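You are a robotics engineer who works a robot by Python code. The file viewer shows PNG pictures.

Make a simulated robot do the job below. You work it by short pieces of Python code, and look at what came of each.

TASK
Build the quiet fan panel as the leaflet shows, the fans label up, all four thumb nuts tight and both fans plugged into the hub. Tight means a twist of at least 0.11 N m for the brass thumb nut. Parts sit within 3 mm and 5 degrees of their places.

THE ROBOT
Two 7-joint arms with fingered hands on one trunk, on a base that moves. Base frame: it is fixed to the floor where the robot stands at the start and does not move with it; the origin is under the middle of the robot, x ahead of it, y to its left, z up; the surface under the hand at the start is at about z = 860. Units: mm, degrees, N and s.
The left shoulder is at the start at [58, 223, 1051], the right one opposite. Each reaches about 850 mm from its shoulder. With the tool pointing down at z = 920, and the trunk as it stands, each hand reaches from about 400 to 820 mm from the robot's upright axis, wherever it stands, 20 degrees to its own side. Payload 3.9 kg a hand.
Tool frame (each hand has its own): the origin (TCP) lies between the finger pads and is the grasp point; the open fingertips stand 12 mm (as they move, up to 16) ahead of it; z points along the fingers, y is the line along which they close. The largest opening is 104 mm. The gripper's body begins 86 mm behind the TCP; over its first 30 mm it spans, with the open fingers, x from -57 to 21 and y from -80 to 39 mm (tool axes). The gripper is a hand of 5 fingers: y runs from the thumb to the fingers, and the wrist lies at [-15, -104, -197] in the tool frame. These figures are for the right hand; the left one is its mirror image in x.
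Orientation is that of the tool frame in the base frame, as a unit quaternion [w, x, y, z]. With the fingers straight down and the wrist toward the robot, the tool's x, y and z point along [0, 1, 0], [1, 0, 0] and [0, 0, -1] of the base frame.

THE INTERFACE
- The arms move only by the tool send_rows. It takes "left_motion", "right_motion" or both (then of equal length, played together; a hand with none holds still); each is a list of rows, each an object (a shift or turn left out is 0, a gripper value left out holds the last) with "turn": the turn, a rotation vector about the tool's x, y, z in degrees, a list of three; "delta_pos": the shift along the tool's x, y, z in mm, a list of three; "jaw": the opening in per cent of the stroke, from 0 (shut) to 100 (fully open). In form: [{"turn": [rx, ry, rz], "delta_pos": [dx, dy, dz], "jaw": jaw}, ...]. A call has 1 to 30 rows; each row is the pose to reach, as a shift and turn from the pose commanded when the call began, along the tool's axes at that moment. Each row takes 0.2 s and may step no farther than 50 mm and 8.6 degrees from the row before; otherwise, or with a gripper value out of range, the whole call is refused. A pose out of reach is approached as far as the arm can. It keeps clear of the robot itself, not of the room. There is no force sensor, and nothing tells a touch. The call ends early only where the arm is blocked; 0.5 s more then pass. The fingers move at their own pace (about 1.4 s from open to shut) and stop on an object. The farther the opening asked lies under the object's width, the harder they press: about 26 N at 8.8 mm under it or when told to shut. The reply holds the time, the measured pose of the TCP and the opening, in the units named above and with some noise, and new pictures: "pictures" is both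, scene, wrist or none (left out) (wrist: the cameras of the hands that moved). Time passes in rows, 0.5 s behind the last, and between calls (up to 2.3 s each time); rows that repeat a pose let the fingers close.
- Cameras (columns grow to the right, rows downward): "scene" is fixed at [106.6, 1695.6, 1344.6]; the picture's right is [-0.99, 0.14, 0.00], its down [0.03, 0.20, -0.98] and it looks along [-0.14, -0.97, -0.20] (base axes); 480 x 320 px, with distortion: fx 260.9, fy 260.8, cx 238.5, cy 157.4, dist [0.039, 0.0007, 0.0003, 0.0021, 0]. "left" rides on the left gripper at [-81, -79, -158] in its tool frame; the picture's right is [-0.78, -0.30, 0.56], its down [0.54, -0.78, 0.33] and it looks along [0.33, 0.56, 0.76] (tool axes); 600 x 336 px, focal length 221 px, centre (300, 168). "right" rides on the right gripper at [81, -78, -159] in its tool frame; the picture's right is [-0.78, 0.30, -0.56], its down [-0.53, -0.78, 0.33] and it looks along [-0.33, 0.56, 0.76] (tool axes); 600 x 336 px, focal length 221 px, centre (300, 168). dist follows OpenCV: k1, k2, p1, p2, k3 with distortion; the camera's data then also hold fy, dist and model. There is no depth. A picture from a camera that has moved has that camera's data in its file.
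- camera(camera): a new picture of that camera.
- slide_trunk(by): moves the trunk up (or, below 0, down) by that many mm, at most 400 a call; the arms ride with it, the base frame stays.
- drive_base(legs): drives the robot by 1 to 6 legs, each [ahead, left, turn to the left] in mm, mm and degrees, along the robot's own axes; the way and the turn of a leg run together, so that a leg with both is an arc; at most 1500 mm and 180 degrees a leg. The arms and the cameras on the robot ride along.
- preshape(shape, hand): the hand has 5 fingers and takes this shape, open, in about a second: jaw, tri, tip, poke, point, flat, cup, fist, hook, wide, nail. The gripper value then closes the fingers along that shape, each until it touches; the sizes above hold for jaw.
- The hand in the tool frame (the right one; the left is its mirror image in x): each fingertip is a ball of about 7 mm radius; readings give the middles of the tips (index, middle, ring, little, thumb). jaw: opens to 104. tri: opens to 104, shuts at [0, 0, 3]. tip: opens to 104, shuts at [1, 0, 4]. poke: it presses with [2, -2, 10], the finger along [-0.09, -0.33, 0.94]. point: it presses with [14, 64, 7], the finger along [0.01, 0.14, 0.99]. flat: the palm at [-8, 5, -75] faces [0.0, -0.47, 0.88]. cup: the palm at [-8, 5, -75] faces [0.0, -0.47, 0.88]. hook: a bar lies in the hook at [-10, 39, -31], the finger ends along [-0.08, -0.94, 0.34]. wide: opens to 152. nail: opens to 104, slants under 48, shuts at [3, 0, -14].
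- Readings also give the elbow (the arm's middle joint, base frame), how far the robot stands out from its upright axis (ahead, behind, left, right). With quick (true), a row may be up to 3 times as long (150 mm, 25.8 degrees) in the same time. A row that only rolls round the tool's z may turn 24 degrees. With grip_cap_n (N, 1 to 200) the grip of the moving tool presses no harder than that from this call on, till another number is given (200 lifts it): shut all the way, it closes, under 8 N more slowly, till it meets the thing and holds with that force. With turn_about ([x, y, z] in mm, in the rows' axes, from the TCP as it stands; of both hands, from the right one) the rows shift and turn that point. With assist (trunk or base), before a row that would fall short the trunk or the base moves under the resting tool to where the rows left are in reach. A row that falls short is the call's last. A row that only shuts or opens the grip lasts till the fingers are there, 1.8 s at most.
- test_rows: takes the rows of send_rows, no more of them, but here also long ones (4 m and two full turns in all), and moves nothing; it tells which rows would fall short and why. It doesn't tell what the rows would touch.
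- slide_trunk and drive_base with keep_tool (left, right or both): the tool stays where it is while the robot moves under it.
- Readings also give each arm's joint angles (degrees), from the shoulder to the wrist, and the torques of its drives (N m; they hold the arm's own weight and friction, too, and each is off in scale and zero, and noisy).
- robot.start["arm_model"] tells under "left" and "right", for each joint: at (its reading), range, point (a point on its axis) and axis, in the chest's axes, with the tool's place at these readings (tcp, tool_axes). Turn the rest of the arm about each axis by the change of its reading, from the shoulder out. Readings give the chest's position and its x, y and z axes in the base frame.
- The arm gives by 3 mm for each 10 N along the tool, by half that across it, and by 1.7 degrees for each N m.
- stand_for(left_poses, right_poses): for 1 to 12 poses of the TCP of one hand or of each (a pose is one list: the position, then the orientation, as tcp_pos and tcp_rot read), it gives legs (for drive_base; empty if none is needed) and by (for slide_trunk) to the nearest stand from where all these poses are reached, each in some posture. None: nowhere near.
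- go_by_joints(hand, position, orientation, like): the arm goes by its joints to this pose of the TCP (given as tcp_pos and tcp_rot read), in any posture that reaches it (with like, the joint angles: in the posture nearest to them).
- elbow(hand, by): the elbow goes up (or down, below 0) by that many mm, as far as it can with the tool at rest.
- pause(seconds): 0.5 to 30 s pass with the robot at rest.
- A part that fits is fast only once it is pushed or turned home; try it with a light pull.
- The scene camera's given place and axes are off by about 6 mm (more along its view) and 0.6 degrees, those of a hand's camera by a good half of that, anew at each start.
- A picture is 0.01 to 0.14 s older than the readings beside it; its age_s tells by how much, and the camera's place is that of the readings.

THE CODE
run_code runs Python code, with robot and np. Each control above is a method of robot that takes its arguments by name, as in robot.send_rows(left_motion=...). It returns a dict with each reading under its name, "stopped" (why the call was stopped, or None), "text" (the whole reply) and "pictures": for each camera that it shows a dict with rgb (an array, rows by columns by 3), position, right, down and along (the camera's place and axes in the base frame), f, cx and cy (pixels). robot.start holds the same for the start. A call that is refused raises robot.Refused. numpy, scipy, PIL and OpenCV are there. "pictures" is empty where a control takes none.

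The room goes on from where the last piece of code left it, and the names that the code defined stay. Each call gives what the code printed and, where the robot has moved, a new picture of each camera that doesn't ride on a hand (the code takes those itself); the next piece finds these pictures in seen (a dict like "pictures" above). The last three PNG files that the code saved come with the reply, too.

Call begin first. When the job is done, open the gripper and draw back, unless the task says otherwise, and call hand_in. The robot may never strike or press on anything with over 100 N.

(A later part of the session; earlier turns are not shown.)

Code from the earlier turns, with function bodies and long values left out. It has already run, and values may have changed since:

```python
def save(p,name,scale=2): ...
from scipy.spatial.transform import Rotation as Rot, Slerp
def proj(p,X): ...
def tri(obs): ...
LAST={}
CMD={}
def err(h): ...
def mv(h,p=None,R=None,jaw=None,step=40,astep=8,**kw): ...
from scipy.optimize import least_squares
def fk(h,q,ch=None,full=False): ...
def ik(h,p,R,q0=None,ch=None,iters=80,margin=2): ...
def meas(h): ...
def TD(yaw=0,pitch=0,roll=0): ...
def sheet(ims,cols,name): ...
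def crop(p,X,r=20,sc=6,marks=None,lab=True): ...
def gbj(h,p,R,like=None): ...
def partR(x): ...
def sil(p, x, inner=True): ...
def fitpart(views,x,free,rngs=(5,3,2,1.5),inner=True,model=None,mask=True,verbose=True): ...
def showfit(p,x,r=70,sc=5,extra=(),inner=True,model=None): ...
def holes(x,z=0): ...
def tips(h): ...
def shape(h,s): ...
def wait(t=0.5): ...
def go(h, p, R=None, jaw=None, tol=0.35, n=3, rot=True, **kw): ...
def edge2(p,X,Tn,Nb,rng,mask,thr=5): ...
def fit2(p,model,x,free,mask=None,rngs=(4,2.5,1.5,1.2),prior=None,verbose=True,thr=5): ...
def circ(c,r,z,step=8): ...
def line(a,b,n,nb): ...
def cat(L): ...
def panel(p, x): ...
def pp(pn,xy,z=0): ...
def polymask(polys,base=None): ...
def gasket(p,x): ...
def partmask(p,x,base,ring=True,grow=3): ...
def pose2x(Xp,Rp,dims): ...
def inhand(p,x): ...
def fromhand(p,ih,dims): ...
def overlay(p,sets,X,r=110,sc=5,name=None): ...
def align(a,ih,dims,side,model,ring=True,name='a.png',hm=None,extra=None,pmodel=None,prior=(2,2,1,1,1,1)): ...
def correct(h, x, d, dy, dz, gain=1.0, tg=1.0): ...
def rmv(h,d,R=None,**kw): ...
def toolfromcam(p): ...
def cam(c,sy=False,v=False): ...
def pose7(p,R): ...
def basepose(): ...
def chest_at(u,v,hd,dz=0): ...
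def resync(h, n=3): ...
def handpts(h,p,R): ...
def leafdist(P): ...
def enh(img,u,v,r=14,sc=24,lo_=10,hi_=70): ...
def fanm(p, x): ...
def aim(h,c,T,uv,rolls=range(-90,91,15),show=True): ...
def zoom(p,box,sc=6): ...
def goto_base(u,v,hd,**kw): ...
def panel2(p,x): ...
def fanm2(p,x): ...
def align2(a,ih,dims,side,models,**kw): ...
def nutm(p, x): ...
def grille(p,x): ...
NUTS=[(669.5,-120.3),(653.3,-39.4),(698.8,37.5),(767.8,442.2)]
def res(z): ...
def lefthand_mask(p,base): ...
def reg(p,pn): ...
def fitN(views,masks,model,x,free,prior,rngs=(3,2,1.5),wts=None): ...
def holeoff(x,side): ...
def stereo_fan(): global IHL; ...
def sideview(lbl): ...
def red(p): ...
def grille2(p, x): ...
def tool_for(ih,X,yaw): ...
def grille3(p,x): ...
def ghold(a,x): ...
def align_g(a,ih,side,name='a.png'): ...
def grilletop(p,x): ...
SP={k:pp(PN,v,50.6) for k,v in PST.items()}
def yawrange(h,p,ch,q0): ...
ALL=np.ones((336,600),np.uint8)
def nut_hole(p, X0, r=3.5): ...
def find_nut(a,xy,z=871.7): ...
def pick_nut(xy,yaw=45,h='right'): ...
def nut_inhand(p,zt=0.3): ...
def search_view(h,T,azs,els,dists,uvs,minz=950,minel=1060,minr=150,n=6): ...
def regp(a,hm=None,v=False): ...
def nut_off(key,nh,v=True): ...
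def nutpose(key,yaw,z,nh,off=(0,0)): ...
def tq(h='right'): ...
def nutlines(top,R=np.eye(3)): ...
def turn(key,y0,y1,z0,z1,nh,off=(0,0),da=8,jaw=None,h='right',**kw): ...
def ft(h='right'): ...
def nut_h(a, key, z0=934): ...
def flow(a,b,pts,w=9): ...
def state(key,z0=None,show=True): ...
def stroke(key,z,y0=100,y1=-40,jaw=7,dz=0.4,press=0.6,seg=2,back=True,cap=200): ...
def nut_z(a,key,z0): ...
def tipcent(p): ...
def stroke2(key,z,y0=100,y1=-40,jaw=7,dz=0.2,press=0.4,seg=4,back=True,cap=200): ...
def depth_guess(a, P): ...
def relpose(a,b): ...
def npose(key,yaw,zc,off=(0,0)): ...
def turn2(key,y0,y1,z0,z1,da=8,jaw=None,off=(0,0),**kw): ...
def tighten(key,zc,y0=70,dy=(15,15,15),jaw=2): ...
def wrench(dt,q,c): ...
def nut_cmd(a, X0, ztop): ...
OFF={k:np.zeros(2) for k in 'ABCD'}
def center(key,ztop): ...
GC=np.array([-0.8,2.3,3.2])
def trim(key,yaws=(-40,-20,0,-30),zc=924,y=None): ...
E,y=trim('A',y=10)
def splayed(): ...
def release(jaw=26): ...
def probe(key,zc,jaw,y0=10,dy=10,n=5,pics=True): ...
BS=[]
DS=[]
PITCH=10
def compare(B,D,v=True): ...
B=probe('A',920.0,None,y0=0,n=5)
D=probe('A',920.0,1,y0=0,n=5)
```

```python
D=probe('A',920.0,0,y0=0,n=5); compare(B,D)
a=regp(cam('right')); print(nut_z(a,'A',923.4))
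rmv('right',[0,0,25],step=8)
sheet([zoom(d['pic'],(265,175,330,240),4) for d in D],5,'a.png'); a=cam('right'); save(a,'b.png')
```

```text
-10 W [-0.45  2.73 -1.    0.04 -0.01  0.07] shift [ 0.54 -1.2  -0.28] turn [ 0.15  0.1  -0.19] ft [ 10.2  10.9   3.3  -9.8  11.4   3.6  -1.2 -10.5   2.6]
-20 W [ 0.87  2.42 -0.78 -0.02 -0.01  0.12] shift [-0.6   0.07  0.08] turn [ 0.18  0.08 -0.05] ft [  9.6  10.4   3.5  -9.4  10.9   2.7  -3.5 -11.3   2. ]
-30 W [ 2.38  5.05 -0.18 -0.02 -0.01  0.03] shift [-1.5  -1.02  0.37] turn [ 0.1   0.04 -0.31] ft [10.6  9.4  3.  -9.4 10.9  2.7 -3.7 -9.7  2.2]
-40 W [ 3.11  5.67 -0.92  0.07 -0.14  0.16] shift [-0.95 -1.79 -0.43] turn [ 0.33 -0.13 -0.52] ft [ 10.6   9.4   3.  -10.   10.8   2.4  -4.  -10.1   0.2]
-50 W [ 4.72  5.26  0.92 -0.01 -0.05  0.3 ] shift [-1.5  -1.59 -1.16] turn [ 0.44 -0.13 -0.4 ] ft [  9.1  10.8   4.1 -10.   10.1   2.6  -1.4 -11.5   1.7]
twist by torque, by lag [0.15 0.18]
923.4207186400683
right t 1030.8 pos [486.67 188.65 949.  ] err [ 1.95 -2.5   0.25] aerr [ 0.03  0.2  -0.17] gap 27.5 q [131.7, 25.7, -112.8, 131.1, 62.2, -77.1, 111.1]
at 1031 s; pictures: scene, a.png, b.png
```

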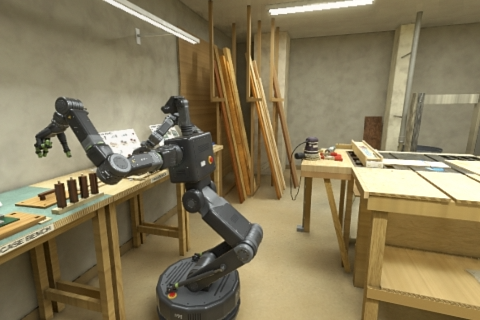

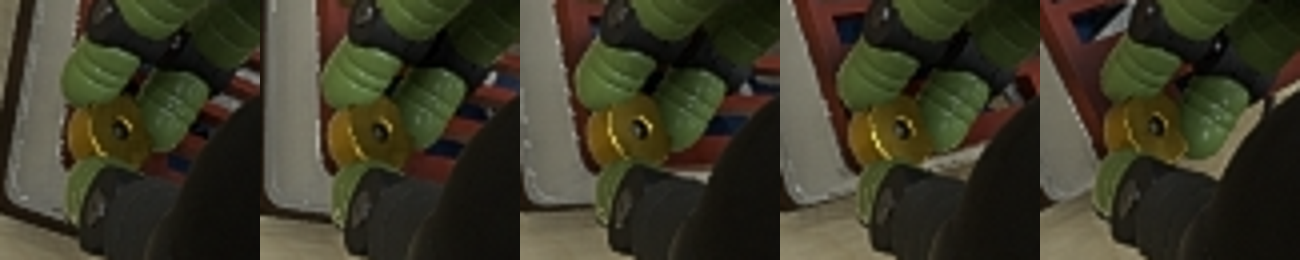

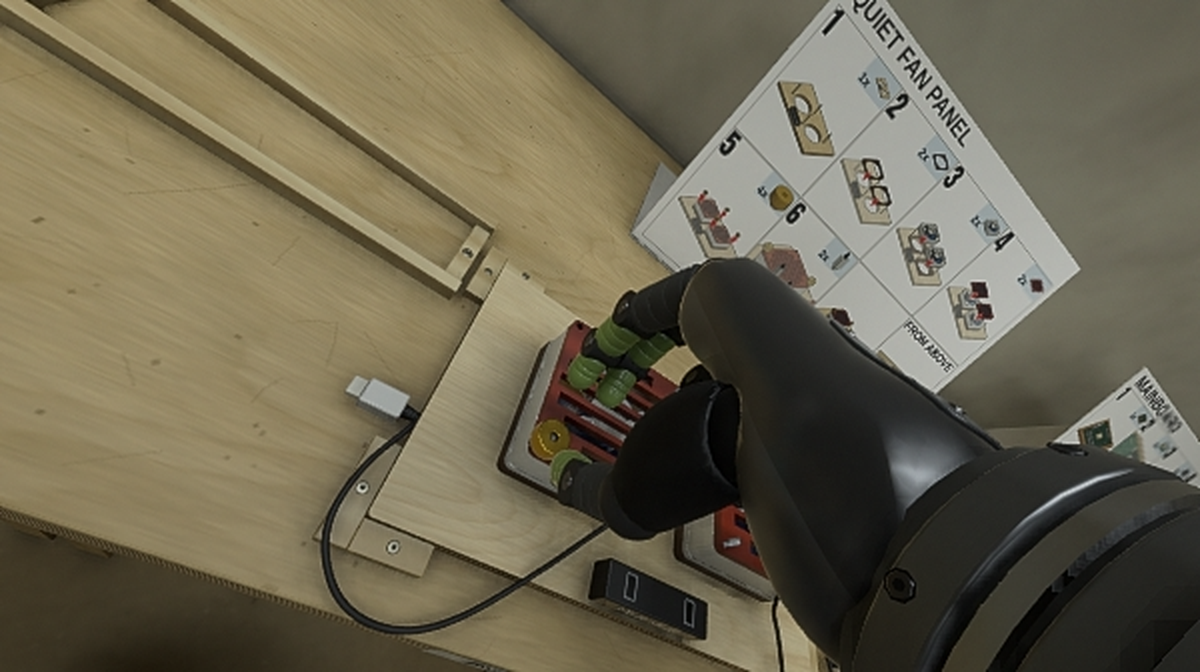

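```python
def chk(p,R,q):
    q,e=ik('right',np.array(p,float),R,q); pp_,RR,pts,axs=fk('right',q,full=True)
    arm=np.array([pts[3]+(pts[5]-pts[3])*t for t in np.linspace(0,1,6)])
    return q,'e %.1f hand %.0f arm %.0f q %s elbow %s'%(e,leafdist(handpts('right',np.array(p,float),R)).min(),leafdist(arm).min(),np.round(q),np.round(pts[3]))
for xy in NUTS[:3]:
    for y in (0,45):
        q,s=chk([*xy,872],TD(y),None); print(xy,y,s)
for k in 'BCD':
    q=None
    for y in (0,-40,0,50,100,140,170):
        q,s=chk([*SP[k][:2],924],TD(y,10 if y>90 else 0),q); print(k,y,s)
```

```text
(669.5, -120.3) 0 e 0.1 hand 2 arm 259 q [ 117.   55. -121.   84.   82.  -44.   35.] elbow [ 288. -239. 1136.]
(669.5, -120.3) 45 e 0.1 hand 13 arm 217 q [ 108.   53. -111.   63.  128.  -53.  -47.] elbow [ 307. -229. 1110.]
(653.3, -39.4) 0 e 0.1 hand 23 arm 280 q [ 116.   51. -119.   94.   71.  -49.   53.] elbow [ 307. -223. 1141.]
(653.3, -39.4) 45 e 0.1 hand 10 arm 238 q [ 111.   51. -114.   78.  120.  -45.  -30.] elbow [ 309. -225. 1123.]
(698.8, 37.5) 0 e 0.1 hand 7 arm 247 q [ 112.   36. -116.   83.   73.  -51.   57.] elbow [ 363. -160. 1141.]
(698.8, 37.5) 45 e 0.1 hand 10 arm 205 q [ 107.   38. -109.   68.  116.  -46.  -24.] elbow [ 362. -169. 1116.]
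B 0 e 0.0 hand 131 arm 390 q [ 122.   40. -112.  114.   68.  -67.   80.] elbow [ 338. -176. 1181.]
B -40 e 0.0 hand 135 arm 384 q [ 120.   27. -109.  106.   73.  -92.  116.] elbow [ 376. -113. 1186.]
B 0 e 0.0 hand 131 arm 390 q [ 117.   41. -105.  114.   66.  -72.   78.] elbow [ 342. -182. 1158.]
B 50 e 0.0 hand 121 arm 342 q [110.  49. -99. 104.  95. -52.   5.] elbow [ 320. -215. 1125.]
B 100 e 0.0 hand 132 arm 246 q [ 94.  42. -80.  78. 129. -76. -67.] elbow [ 353. -184. 1066.]
B 140 e 0.1 hand 120 arm 185 q [  96.   22.  -80.   50.  129. -111. -102.] elbow [ 406.  -87. 1072.]
B 170 e 11.9 hand 136 arm 185 q [ 115.    6. -138.   43.  162. -113. -145.] elbow [ 412.   -3. 1164.]
C 0 e 0.0 hand 204 arm 457 q [ 126.   55. -113.  133.   66.  -72.   83.] elbow [ 278. -237. 1170.]
C -40 e 0.0 hand 209 arm 451 q [ 123.   40. -110.  127.   74.  -97.  124.] elbow [ 335. -175. 1188.]
C 0 e 0.0 hand 204 arm 457 q [ 120.   56. -106.  133.   65.  -76.   81.] elbow [ 281. -241. 1150.]
C 50 e 0.0 hand 194 arm 409 q [ 115.   65. -101.  122.   94.  -53.    7.] elbow [ 244. -269. 1120.]
C 100 e 0.0 hand 207 arm 313 q [ 99.  59. -88.  99. 134. -71. -67.] elbow [ 280. -251. 1084.]
C 140 e 0.0 hand 194 arm 252 q [  96.   42.  -84.   80.  135. -102.  -95.] elbow [ 351. -187. 1076.]
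C 170 e 0.1 hand 211 arm 238 q [ 108.   31. -105.   73.  140. -113. -124.] elbow [ 383. -131. 1128.]
D 0 e 0.1 hand 119 arm 379 q [ 125.   60. -116.  114.   70.  -61.   60.] elbow [ 256. -256. 1153.]
D -40 e 0.0 hand 123 arm 372 q [ 120.   49. -111.  112.   66.  -89.  102.] elbow [ 309. -215. 1161.]
D 0 e 0.0 hand 119 arm 379 q [ 116.   62. -105.  114.   68.  -66.   58.] elbow [ 258. -260. 1128.]
D 50 e 0.0 hand 109 arm 330 q [109.  64. -97.  99. 107. -57. -19.] elbow [ 253. -266. 1107.]
D 100 e 0.0 hand 120 arm 234 q [ 96.  52. -83.  69. 134. -88. -82.] elbow [ 314. -225. 1075.]
D 140 e 0.2 hand 107 arm 173 q [ 110.   30. -120.   43.  151. -113. -126.] elbow [ 384. -127. 1131.]
D 170 e 18.5 hand 123 arm 182 q [ 119.   19. -145.   48.  155. -113. -158.] elbow [ 394.  -75. 1178.]
at 1031 s; pictures: none, as the robot has not moved
```

```python
PITCH=0
mv('right',[520,150,975],TD(10),verbose=False); mv('right',[640,-30,965],TD(10),jaw=38)
a,b=pick_nut(NUTS[1],yaw=10); print(nut_inhand(b)); save(b,'b.png')
```

```text
right t 1033.5 pos [642.61 -33.13 964.  ] err [ 2.61 -3.13 -1.  ] aerr [ 0.15  0.05 -0.11] gap 39.2 q [125.8, 52.7, -115.8, 93.7, 87.3, -54.1, 33.5]
pic 380 tool [653.6  -43.   904.62] -cmd [ 0.3  -3.6  -0.38] [-0.03 -0.03 -0.18]
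nut [652.02 -41.76 871.7 ] [651.87 -41.6  871.7 ] off [ -1.58   1.25 -32.92]
10.0 [ 8.   6.9  2.8 -8.7  8.   3.5  1.4 -9.9  1.5]
pic 381 tool [652.46 -39.11 878.67] -cmd [ 0.74 -0.96  6.08] [ 0.2  -0.42 -0.2 ]
pic 382 tool [652.48 -40.45 895.5 ] -cmd [ 0.76 -2.3  -1.08] [ 0.16  0.02 -0.25]
[  7.7  11.8   4.5  -8.6  11.    3.7   0.4 -11.    2.9]
(array([-1.51,  6.03,  0.3 ]), (np.float64(297.1716007098128), np.float64(206.1318898527796)))
at 1042 s; pictures: scene, a.png, b.png
```

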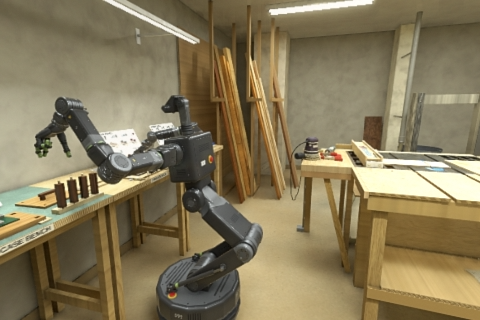

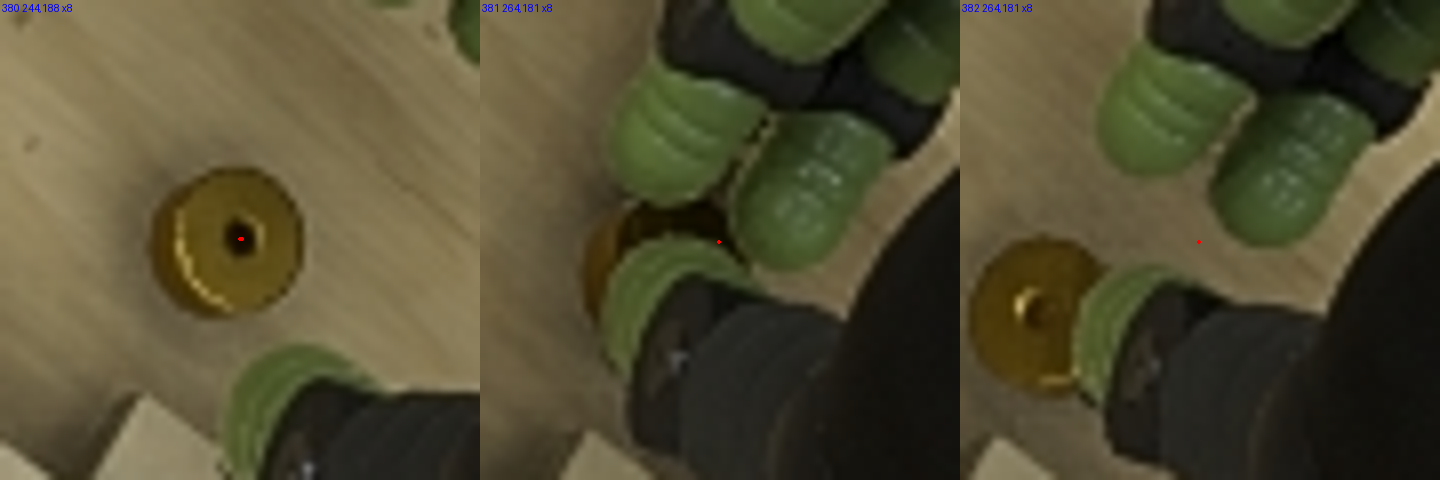

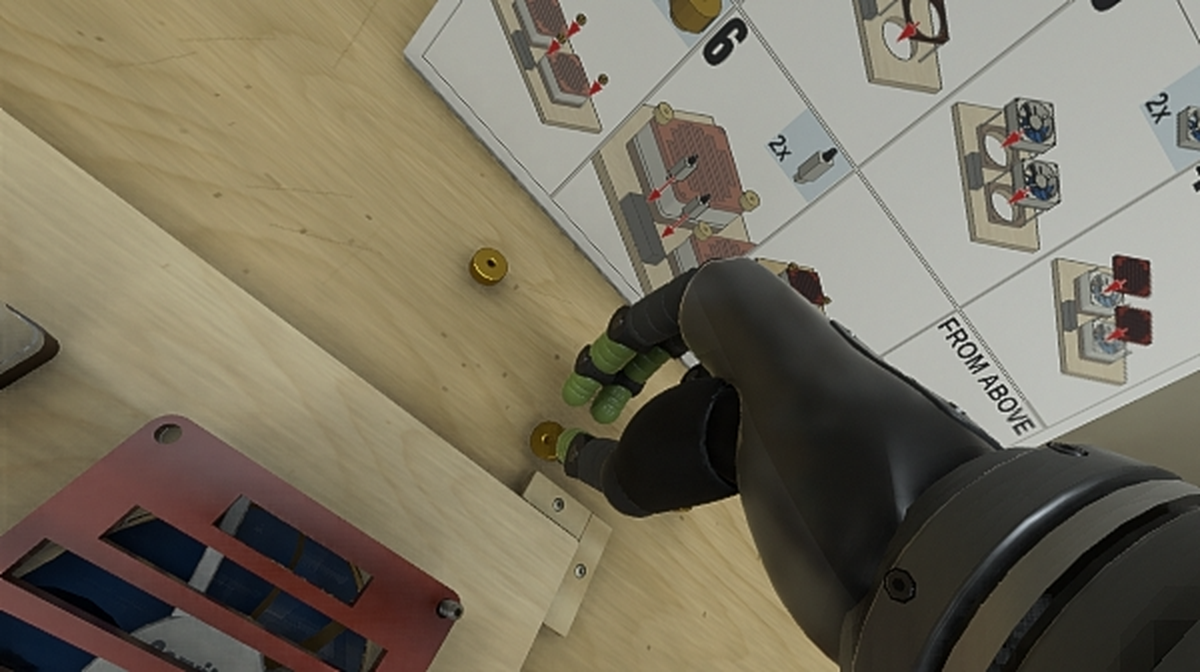

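```python
rmv('right',[0,0,30],step=10,verbose=False); mv('right',jaw=38,verbose=False); wait(0.5)
a=cam('right',v=True)
mv('right',[660,-40,940],TD(70),verbose=False); b=cam('right',v=True)
X=np.array([652,-41.7,868]); sheet([crop(a,X,30,10,[X]),crop(b,X,30,10,[X])],2,'a.png'); save(b,'b.png')
```

```text
pic 383 tool [652.18 -39.75 927.36] -cmd [ 0.46 -1.59  0.77] [ 0.02  0.03 -0.13]
pic 384 tool [660.36 -41.45 939.2 ] -cmd [ 0.36 -1.45 -0.8 ] [ 0.25  0.07 -0.04]
at 1046 s; pictures: scene, a.png, b.png
```

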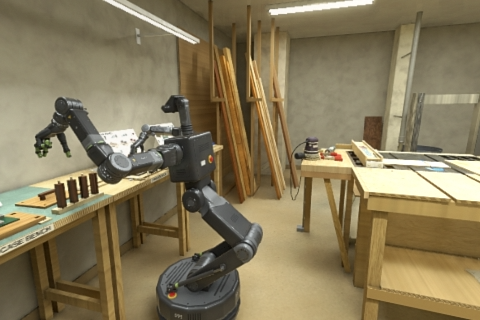

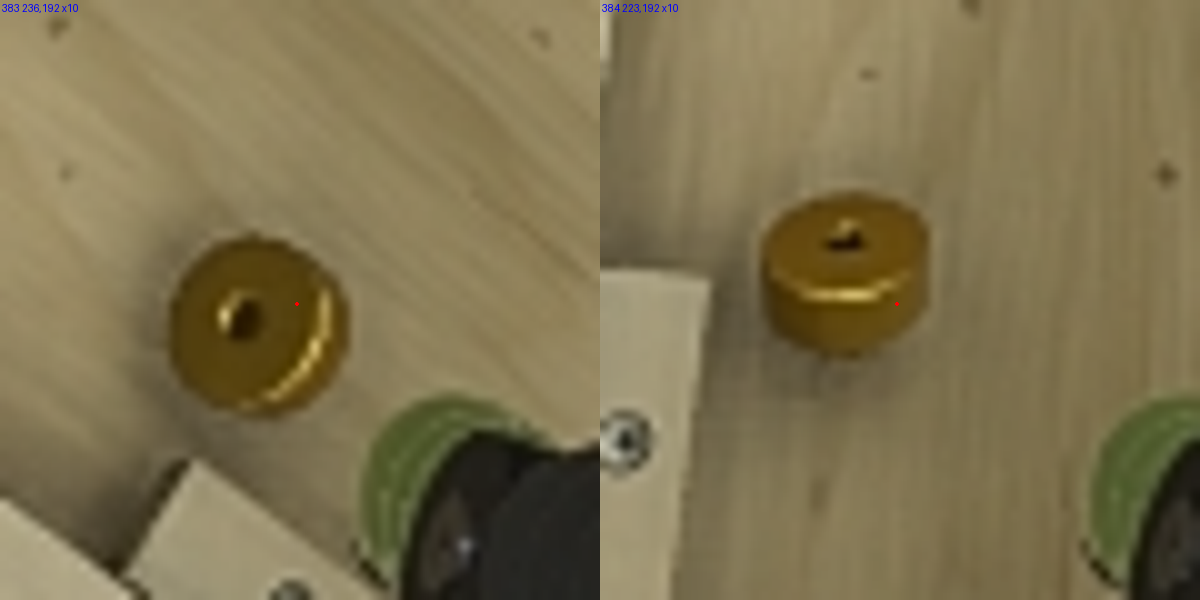

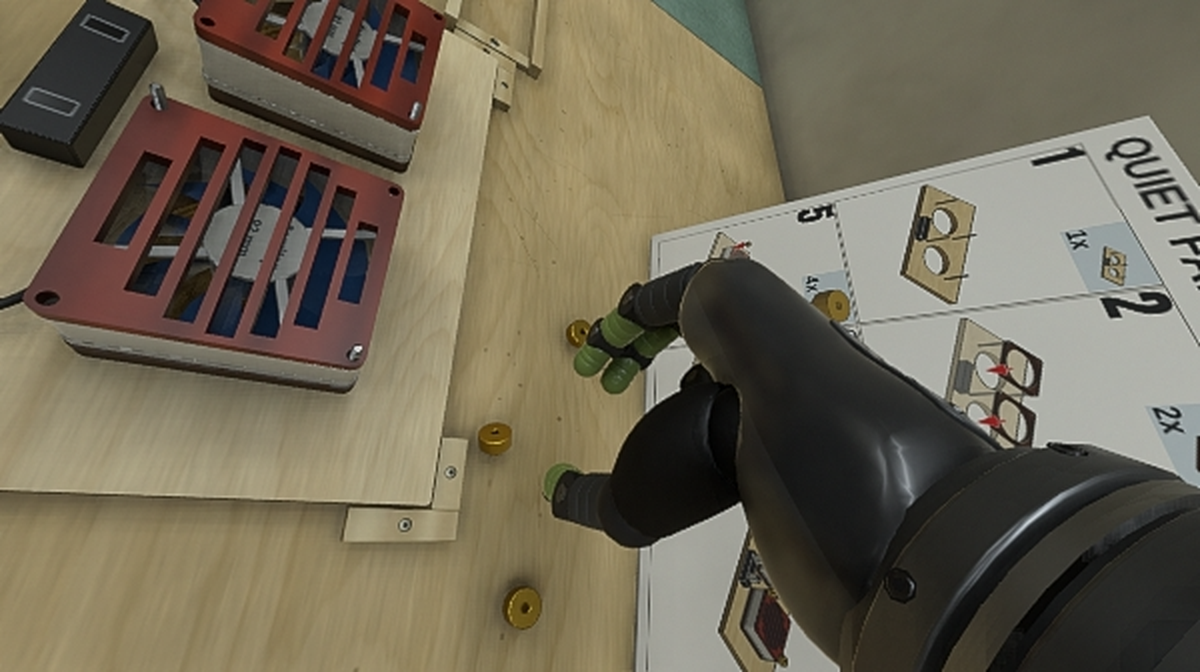

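```python
a2,b2=regp(a),regp(b)
Xh,r=tri([(a2,236+24.3,192+32.0),(b2,223+24.6,192+24.0)]); print(Xh,r)
def axR(n):
    n=np.array(n,float); n/=np.linalg.norm(n); v=np.cross([0,0,1],n); return Rot.from_rotvec(v/np.linalg.norm(v)*np.arccos(n[2])).as_matrix()
def nutm2(p,x):
    t,az=np.radians(x[3:5]); R=axR([np.sin(t)*np.cos(az),np.sin(t)*np.sin(az),np.cos(t)]); c=R.T@(p['position']-x[:3])
    X,T,N=circ((0,0),8.9,0,10); v=((c[:2]-X[:,:2])*N[:,:2]).sum(1)>0
    Xb=X.copy(); Xb[v,2]=-7.5; Xb[~v,2]=-0.5
    Xh,Th,Nh=circ((0,0),2,0,30)
    X,T,N=cat([(Xb,T,0*N),(Xh,Th,Nh)]); return X@R.T+x[:3],T@R.T,N@R.T
best=None
for az in (90,110,130,150):
    x=np.r_[Xh,45,az]
    for rng in (3,2,1.5):
        E=[edge2(p,*nutm2(p,x),rng,ALL,5) for p in (a2,b2)]
        f=lambda y:np.concatenate([(((proj(p,nutm2(p,y)[0])-e)*n).sum(1))[ok] for p,(e,n,ok) in zip((a2,b2),E)])
        s=least_squares(f,x,loss='cauchy',f_scale=0.4); x=s.x
    print(az,x,np.median(abs(s.fun)),len(s.fun))
    if best is None or s.cost/len(s.fun)<best[0]: best=(s.cost/len(s.fun),x)
x=best[1]; t,az=np.radians(x[3:5]); Rn=axR([np.sin(t)*np.cos(az),np.sin(t)*np.sin(az),np.cos(t)])
sheet([overlay(p,nutlines(x[:3],Rn),x[:3],20,14) for p in (a2,b2)],2,'a.png')
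```

```text
[646.56 -37.96 869.63] [array([-0.15,  0.19]), array([0.23, 0.01])]
90 [646.77 -38.33 869.51  45.23 119.08] 0.1851989227917345 95
110 [646.72 -38.31 869.52  45.74 119.63] 0.18449869147370018 95
130 [646.77 -38.33 869.51  45.23 119.08] 0.1848783288743661 95
150 [646.72 -38.31 869.52  45.75 119.65] 0.18646620458010543 95
at 1046 s; pictures: a.png
```

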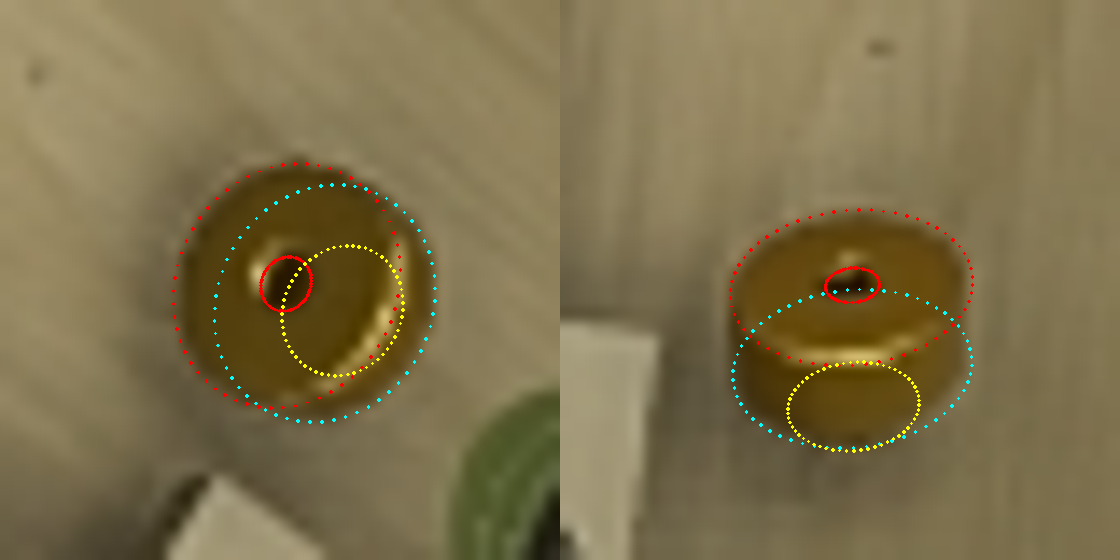

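```python
av=np.array([np.cos(np.radians(119)),np.sin(np.radians(119)),0]); Pv=np.array([646.75,-38.3,0])-4.2*av
Rp=TD(-61); th=np.array([0,-27.5,2.2])
def ballpose(hh,z): return Pv+hh*av+[0,0,z]-Rp@th
q,s=chk(ballpose(14,879),Rp,None); print(s)
mv('right',[660,-45,945],TD(0),verbose=False); mv('right',ballpose(15,905),Rp); wait(0.5); print(ft())
q=regp(cam('right'),v=True); d=q['tool'][0]-CMD['right'][0]; print(d)
sheet([overlay(q,nutlines(x[:3],Rn),x[:3],40,8)],1,'a.png'); save(q,'b.png')
```

```text
e 0.1 hand 38 arm 254 q [ 114.   35. -118.   84.   70.  -86.  110.] elbow [ 364. -155. 1154.]
right t 1050.8 pos [655.46 -55.71 907.5 ] err [ 0.61 -2.81  0.3 ] aerr [-0.   -0.   -0.22] gap 39.2 q [121.4, 33.3, -124.4, 84.1, 76.7, -83.5, 109.9]
[  7.8  26.8   4.4  -7.8  27.    3.7  -0.8 -27.3   3.2]
fit [526.81  83.87 871.67   0.31   0.     0.    42.85 -89.15  89.15 159.25   2.  ] n 31 med 0.056 sd [0.4  0.63 0.97 0.12]
[ 1.61 -0.62  0.51]
at 1051 s; pictures: scene, a.png, b.png
```

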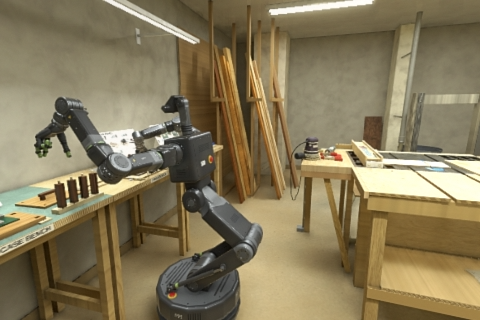

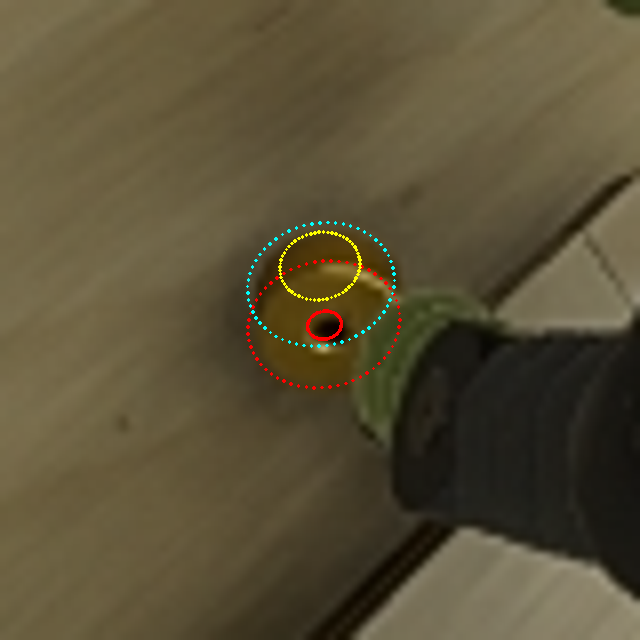

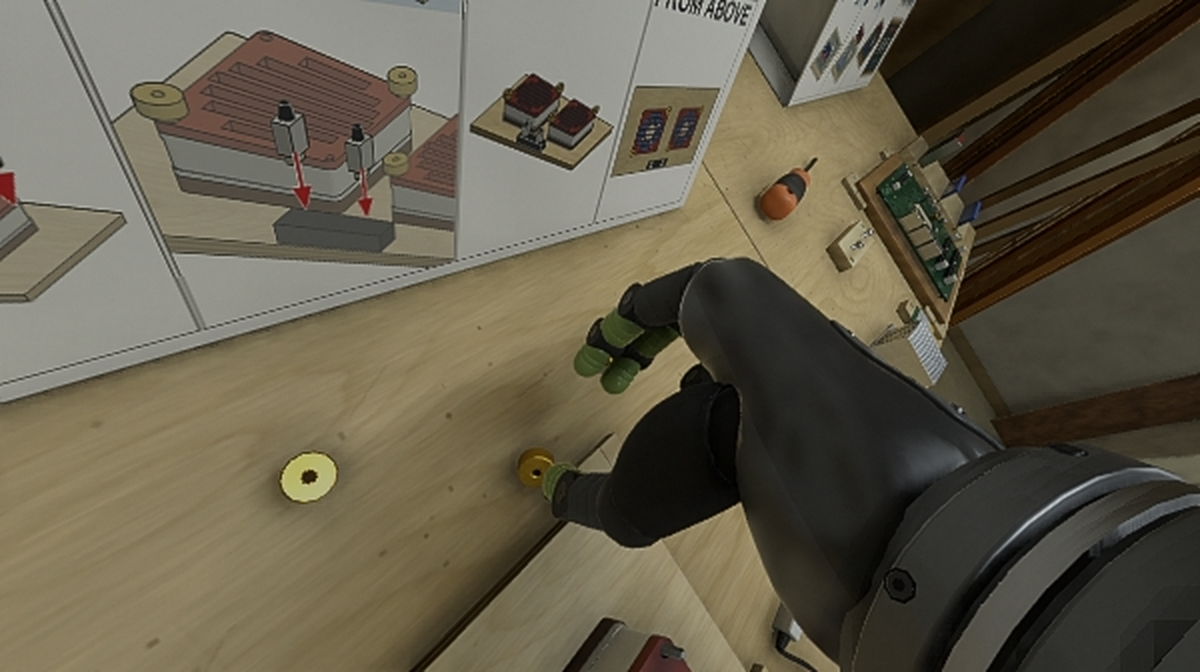

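```python
dd=np.array([-1.4,0.6,-0.3]); ims=[]
mv('right',ballpose(15,879.2)+dd,Rp,step=8,verbose=False); q=cam('right'); ims.append(crop(q,x[:3],30,8))
mv('right',ballpose(3,879.2)+dd,Rp,step=1.5,verbose=False); q=cam('right'); ims.append(crop(q,x[:3],30,8))
mv('right',ballpose(0,879.2)+dd,Rp,step=1,verbose=False); q=cam('right'); ims.append(crop(q,x[:3],30,8))
mv('right',ballpose(0,884)+dd,Rp,step=1.5,verbose=False); mv('right',ballpose(12,910)+dd,Rp,step=10,verbose=False); q=cam('right'); ims.append(crop(q,x[:3],30,8))
sheet(ims,2,'a.png')
```

```text
at 1058 s; pictures: scene, a.png
```

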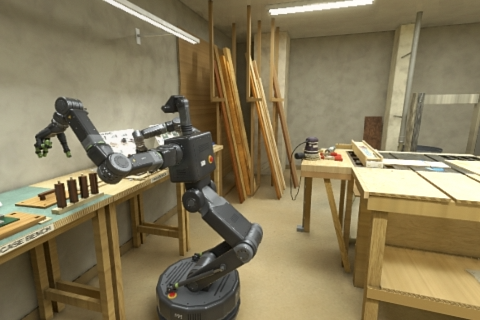

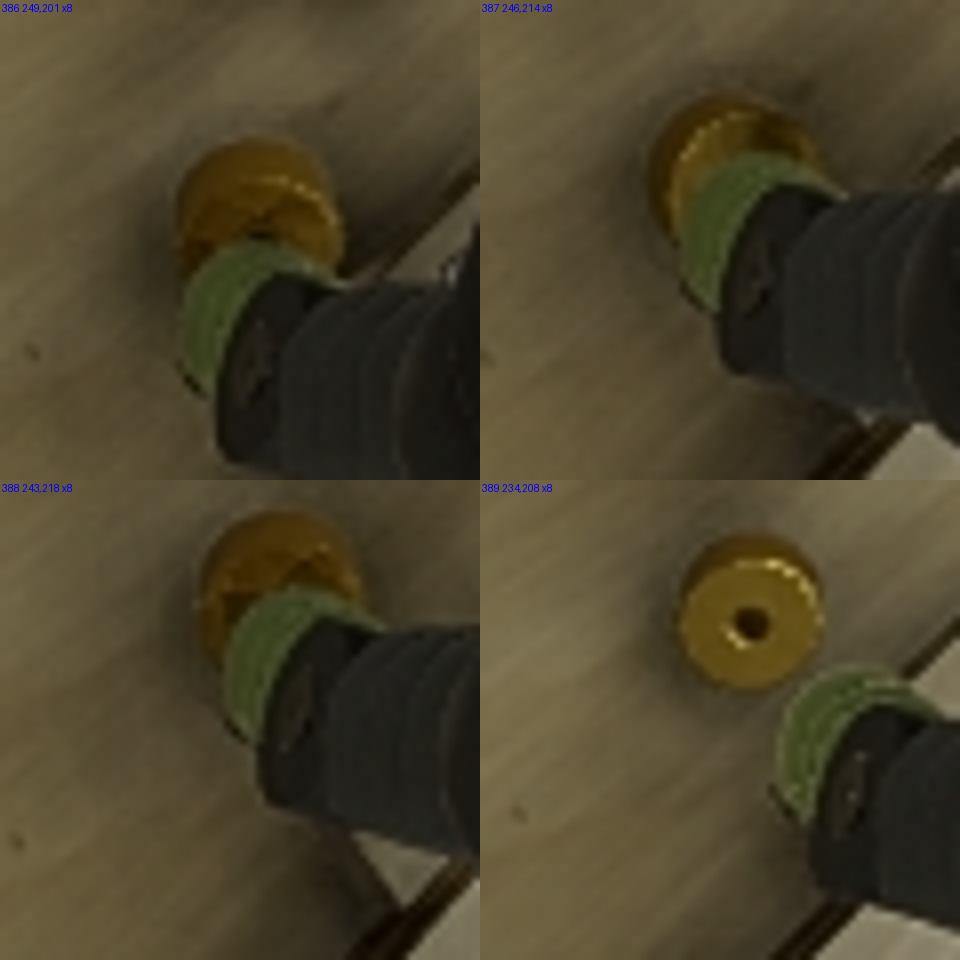

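```python
a=cam('right')
mv('right',[655,-50,935],TD(20),verbose=False); b=cam('right')
mv('right',[655,-50,935],TD(80),verbose=False); c=cam('right')
X=np.array([651,-46,868]); V=[regp(p) for p in (a,b,c)]
sheet([crop(p,X,20,10,[X]) for p in V],3,'a.png'); print([p['tool'][0] for p in V], CMD['right'][0])
```

```text
[array([656.13, -56.13, 910.97]), array([656.67, -53.06, 935.07]), array([657.34, -53.  , 935.01])] [655. -50. 935.]
at 1063 s; pictures: scene, a.png
```

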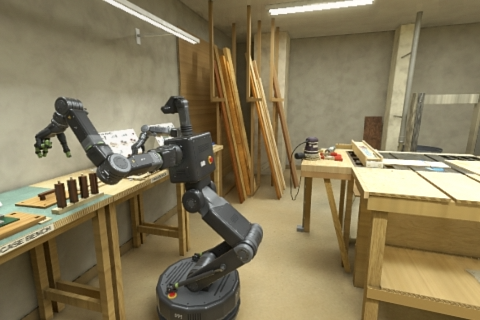

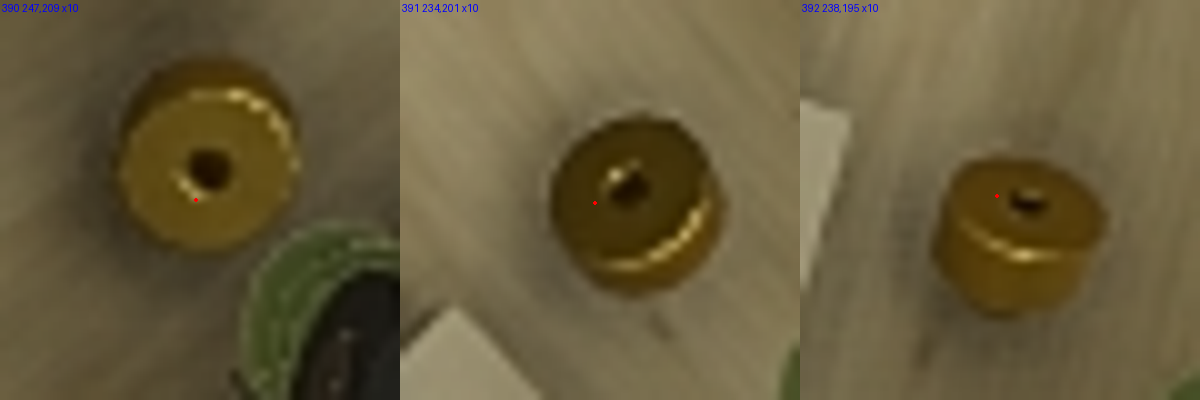

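```python
def nutm3(p,x):
    t,az=np.radians(x[3:5]); R=axR([np.sin(t)*np.cos(az),np.sin(t)*np.sin(az),np.cos(t)]); c=R.T@(p['position']-x[:3])
    X,T,N=circ((0,0),x[5],0,10); v=((c[:2]-X[:,:2])*N[:,:2]).sum(1)>0
    Xb=X.copy(); Xb[v,2]=-x[6]; Xb[~v,2]=-0.5
    Xh,Th,Nh=circ((0,0),2,0,30)
    X,T,N=cat([(Xb,T,0*N),(Xh,Th,Nh)]); return X@R.T+x[:3],T@R.T,N@R.T
def fit_tilt(V,X0,azs,t0=45):
    best=None
    for az in azs:
        x=np.r_[X0,t0,az,8.9,7]
        for rng in (3,2,1.5):
            E=[edge2(p,*nutm3(p,x),rng,ALL,5) for p in V]
            f=lambda y:np.concatenate([(((proj(p,nutm3(p,y)[0])-e)*n).sum(1))[ok] for p,(e,n,ok) in zip(V,E)])
            s=least_squares(f,x,loss='cauchy',f_scale=0.4); x=s.x
        print(az,x,np.median(abs(s.fun)),len(s.fun))
        if best is None or s.cost/len(s.fun)<best[0]: best=(s.cost/len(s.fun),x)
    x=best[1]; t,az=np.radians(x[3:5]); return x,axR([np.sin(t)*np.cos(az),np.sin(t)*np.sin(az),np.cos(t)])
Xh,r=tri([(V[0],247+20.8,209+17.0),(V[1],234+22.8,201+18.8),(V[2],238+22.7,195+20.2)]); print(Xh,r)
x,Rn=fit_tilt(V,Xh,(70,90,110))
sheet([overlay(p,nutlines(x[:3],Rn),x[:3],20,10) for p in V],3,'a.png')
# upright nut 0 for reference
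for p in V[1:]: print(proj(p,np.array([*NUTS[0],871.7])),proj(p,np.array([*NUTS[2],871.7])))
save(V[2],'b.png')
```

```text
[653.22 -46.78 871.93] [array([-0.05,  0.18]), array([0.03, 0.06]), array([0.11, 0.08])]
70 [653.28 -46.98 872.19  41.16 110.19   8.69  -0.84] 0.1793431161979005 141
90 [653.22 -47.04 872.05  39.82 111.11   8.65   7.7 ] 0.16733179004900273 143
110 [653.23 -47.05 871.99  39.59 111.49   8.64   7.72] 0.16780253779809004 143
[307.44 256.76] [235.38 138.62]
[257.27 294.03] [305.43 165.9 ]
at 1063 s; pictures: a.png, b.png
```

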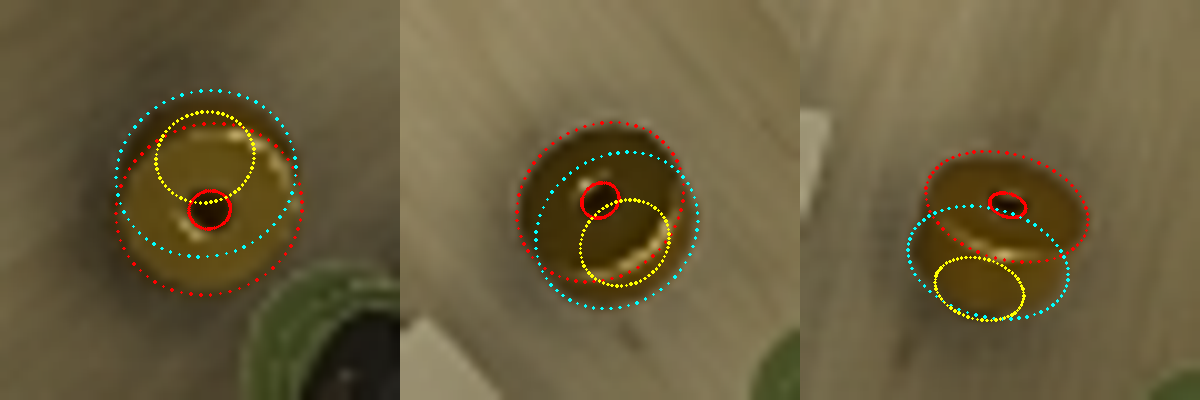

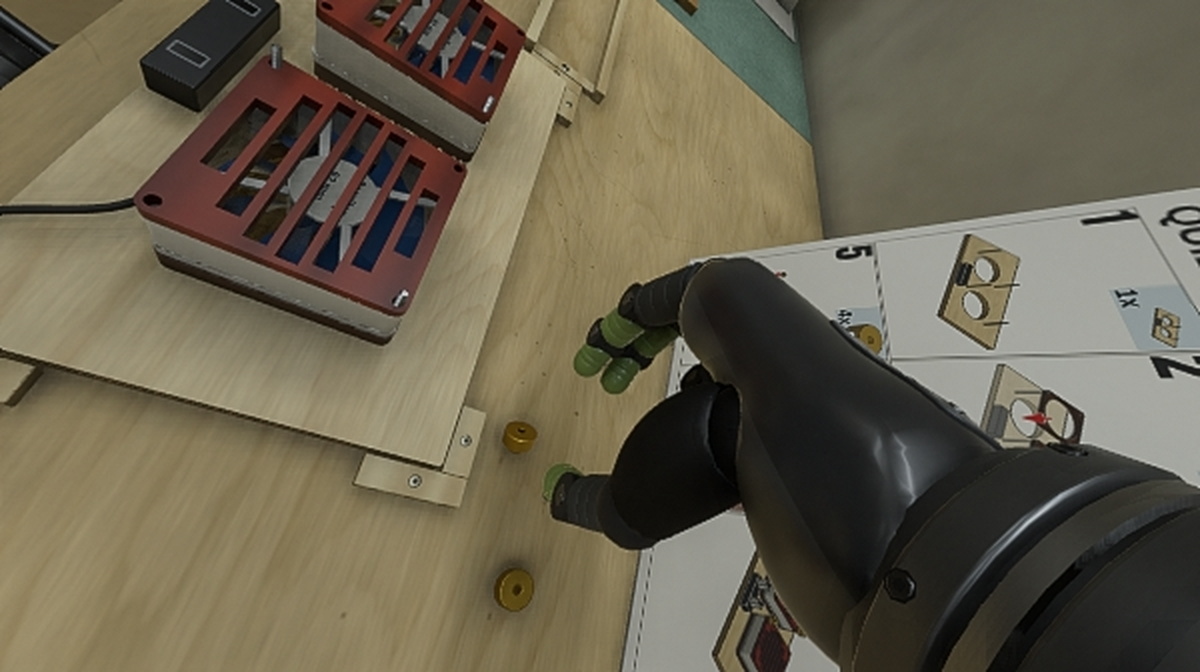

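```python
az=x[4]; av=np.array([np.cos(np.radians(az)),np.sin(np.radians(az)),0]); Pv=np.array([x[0],x[1],0])-2.9*av
Rp=TD(az-180); th=np.array([-0.3,-27.5,2.5])
mv('right',[660,-50,940],TD(0),verbose=False); mv('right',ballpose(13,897),Rp); wait(0.5)
q=cam('right',v=True); qq=regp(q,v=True); print(qq['tool'][0]-CMD['right'][0])
y=fit2(qq,nutm3,x,[0,1],mask=ALL,rngs=(3,2,1.5),prior=[3,3]); dd=(y[:3]-x[:3])-(qq['tool'][0]-CMD['right'][0]); print(dd)
overlay(qq,nutlines(y[:3],Rn),y[:3],30,8).save('a.png')
```

```text
right t 1067.9 pos [660.47 -65.51 899.  ] err [ 0.58 -2.38 -0.5 ] aerr [ 0.15 -0.06 -0.16] gap 40.8 q [118.1, 32.4, -121.9, 79.2, 76.8, -87.3, 113.1]
pic 393 tool [661.36 -64.53 899.4 ] -cmd [ 1.48 -1.4  -0.1 ] [0.02 0.13 0.1 ]
fit [527.63  81.97 871.9    0.37   0.     0.    42.85 -89.15  89.15 159.25   2.  ] n 30 med 0.037 sd [0.54 0.6  1.02 0.14]
[ 1.89 -0.61 -0.3 ]
fit [653.38 -47.03 871.99  39.59 111.49   8.64   7.72] n 43 med 0.128 sd [0.07 0.08]
[-1.75  0.63  0.3 ]
at 1068 s; pictures: scene, a.png
```

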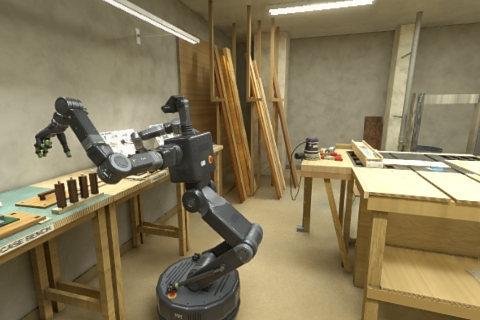

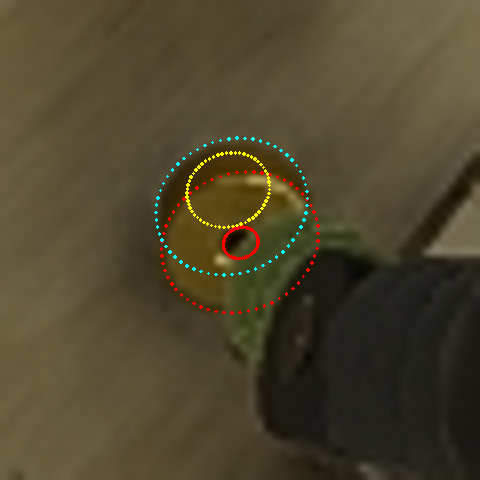

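```python
dd[2]=0; ims=[]
mv('right',ballpose(13,859.7+19.4)+dd,Rp,step=6,verbose=False); q=cam('right'); ims.append(crop(q,x[:3],30,8))
mv('right',ballpose(-4,859.7+23.7)+dd,Rp,step=1.2,verbose=False); q=cam('right'); ims.append(crop(q,x[:3],30,8))
mv('right',ballpose(-4,895)+dd,Rp,step=4,verbose=False); mv('right',ballpose(12,910)+dd,Rp,step=10,verbose=False); q=cam('right'); ims.append(crop(q,x[:3],30,8))
sheet(ims,3,'a.png')
```

```text
at 1075 s; pictures: scene, a.png
```

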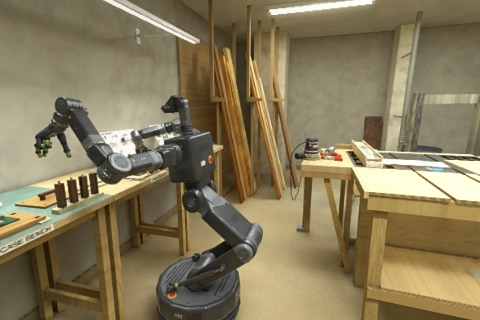

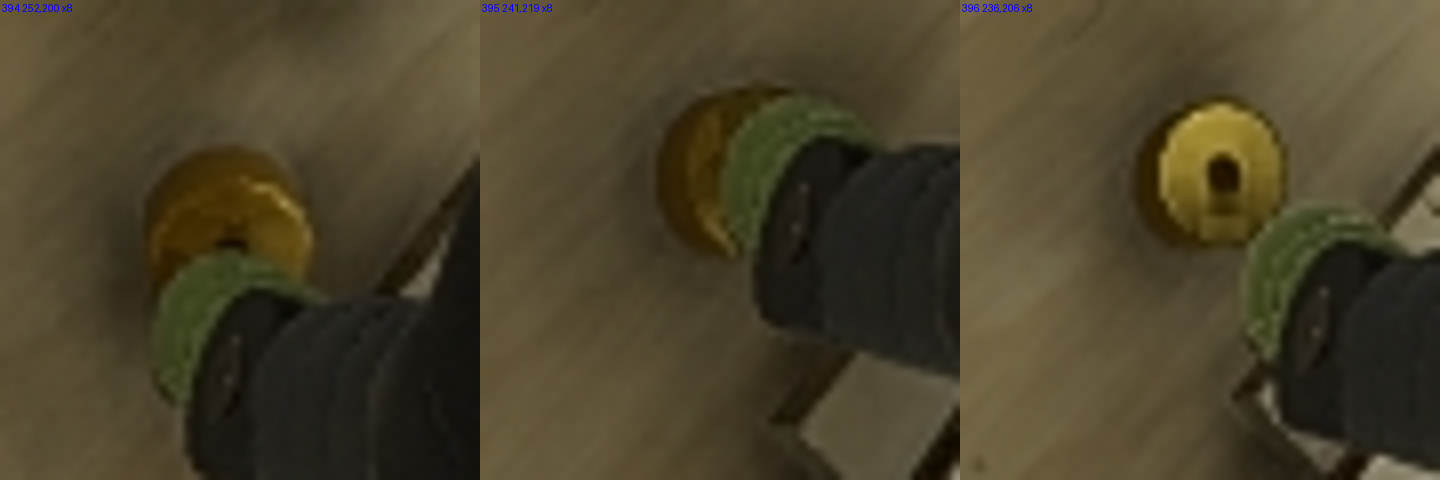

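```python
def pick_nut(xy,yaw=90,h='right'):
    mv(h,[*xy,940],TD(yaw),jaw=34,verbose=False); mv(h,[*xy,905],step=12,verbose=False); wait(0.5)
    O=[]
    for i in range(2):
        a=cam(h); x,Xh=find_nut(a,xy,871.0); O.append(x[:3]-a['tool'][0])
    off=np.mean(O,0); print('nut',x[:3],Xh,'off',O); i0=crop(a,x[:3],30,8,[x[:3],Xh])
    t=TD(yaw)@np.array([-0.5,1.5,0]); rmv(h,[off[0]-t[0],off[1]-t[1],off[2]+1.0],step=6,verbose=False)
    dz=np.mean([cam(h)['tool'][0][2] for i in range(3)]+[meas(h)[0][2]])-872.0; print('height error',dz)
    if dz>2: print('held high'); return None,None
    mv(h,jaw=8,grip_cap_n=200,verbose=False); wait(0.7); print(LAST[h+'_finger_gap'],ft())
    a=cam(h,v=True); i1=crop(a,a['tool'][0],30,8,[a['tool'][0]])
    rmv(h,[0,0,24],step=6,verbose=False); b=cam(h,v=True); print(ft())
    sheet([i0,i1,crop(b,b['tool'][0],30,8,[b['tool'][0]])],3,'a.png'); return a,b
q=cam('right'); xx,Xh=find_nut(q,(655.5,-54),871); print(xx[:3],Xh)
mv('right',[655,-54,940],TD(0),verbose=False)
a,b=pick_nut(xx[:2],yaw=85); print(nut_inhand(b,1.0))
```

```text
[655.68 -55.32 871.  ] [655.45 -55.   871.  ]
nut [655.45 -54.28 871.  ] [655.47 -54.34 871.  ] off [array([ -0.66,   2.66, -34.25]), array([ -0.66,   2.67, -34.25])]
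height error -0.16077511817684353
11.5 [  7.5  11.4   3.6  -9.   12.    2.2   0.3 -13.    1.8]
pic 403 tool [655.78 -55.21 871.51] -cmd [ 1.39 -1.11 -0.25] [ 0.27  0.17 -0.  ]
pic 404 tool [656.34 -57.58 895.75] -cmd [ 1.94 -3.48 -0.01] [ 0.33  0.19 -0.19]
[  8.7  11.2   3.9  -8.5  11.7   3.5   0.6 -13.1   2.8]
(array([-0.67,  2.4 ,  1.  ]), (np.float64(294.73309899118055), np.float64(209.437638021078)))
at 1086 s; pictures: scene, a.png
```

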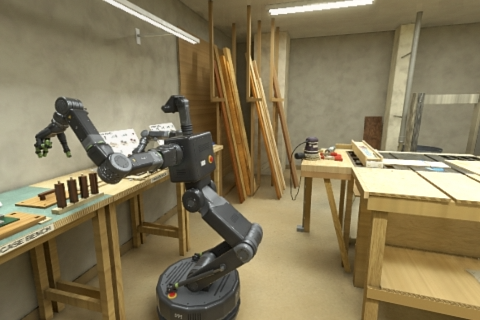

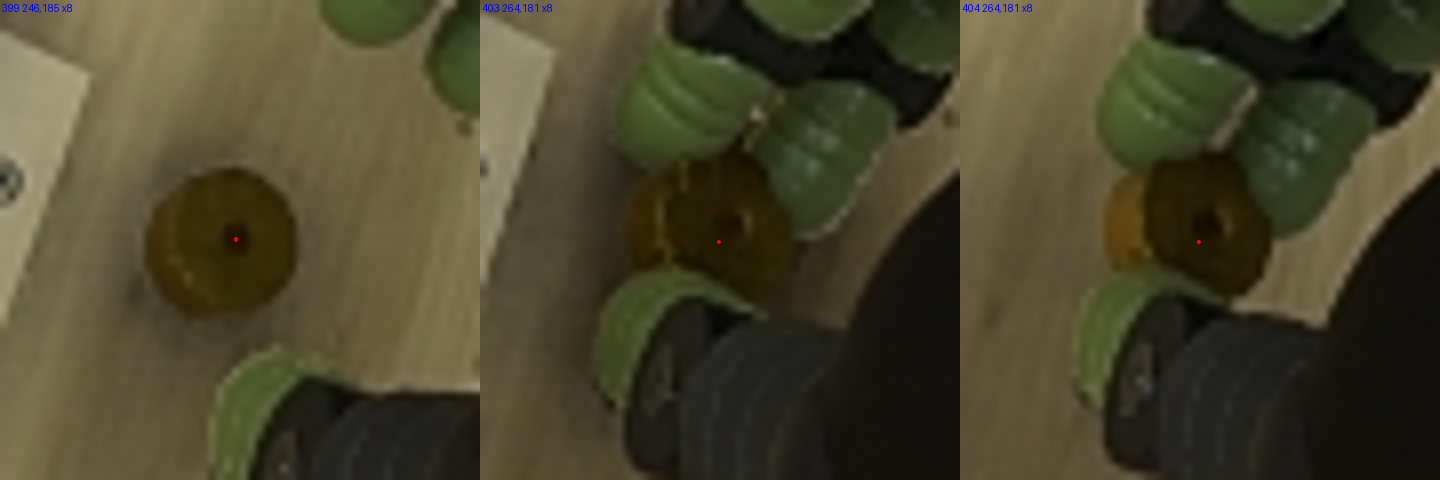

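```python
def hover(key,yaw=100,z=938):
    global PITCH; PITCH=0
    p,R=npose(key,yaw,z-GC[2],OFF[key]); mv('right',[p[0],p[1],960],R,verbose=False); mv('right',p,R,step=8,verbose=False); wait(0.5)
def noff(key,zt=0.8):
    a=regp(cam('right')); tp,tR=a['tool']; ih=nut_inhand(a,zt)[0]; d=tp+tR@ih-SP[key]-[0,0,11]
    print('pic',a['id'],'ih',ih,'nut bottom - tip',d,'tool-cmd',tp-CMD['right'][0]); return a,d
rmv('right',[0,0,60],step=20,verbose=False)
OFF['B']=np.array([-1.5,1.5]); hover('B',100); a,d1=noff('B')
turn2('B',100,60,938-GC[2],938-GC[2],off=OFF['B']); b,d2=noff('B')
turn2('B',60,0,938-GC[2],938-GC[2],off=OFF['B']); c,d3=noff('B')
sheet([overlay(p,nutlines(p['tool'][0]+p['tool'][1]@nut_inhand(p,0.8)[0])+[(SP['B'][None],(0,0,255))],SP['B'],25,9) for p in (a,b,c)],3,'a.png')
```

```text
pic 405 ih [-1.23  2.92  0.8 ] nut bottom - tip [ 1.37 -0.58  3.83] tool-cmd [ 2.56 -2.77 -0.08]
pic 406 ih [-1.2  2.8  0.8] nut bottom - tip [ 0.23 -1.29  5.29] tool-cmd [ 1.12 -3.01  1.37]
pic 407 ih [-0.46  2.41  0.8 ] nut bottom - tip [-0.87 -0.64  5.69] tool-cmd [ 0.52 -2.48  1.8 ]
at 1095 s; pictures: scene, a.png
```

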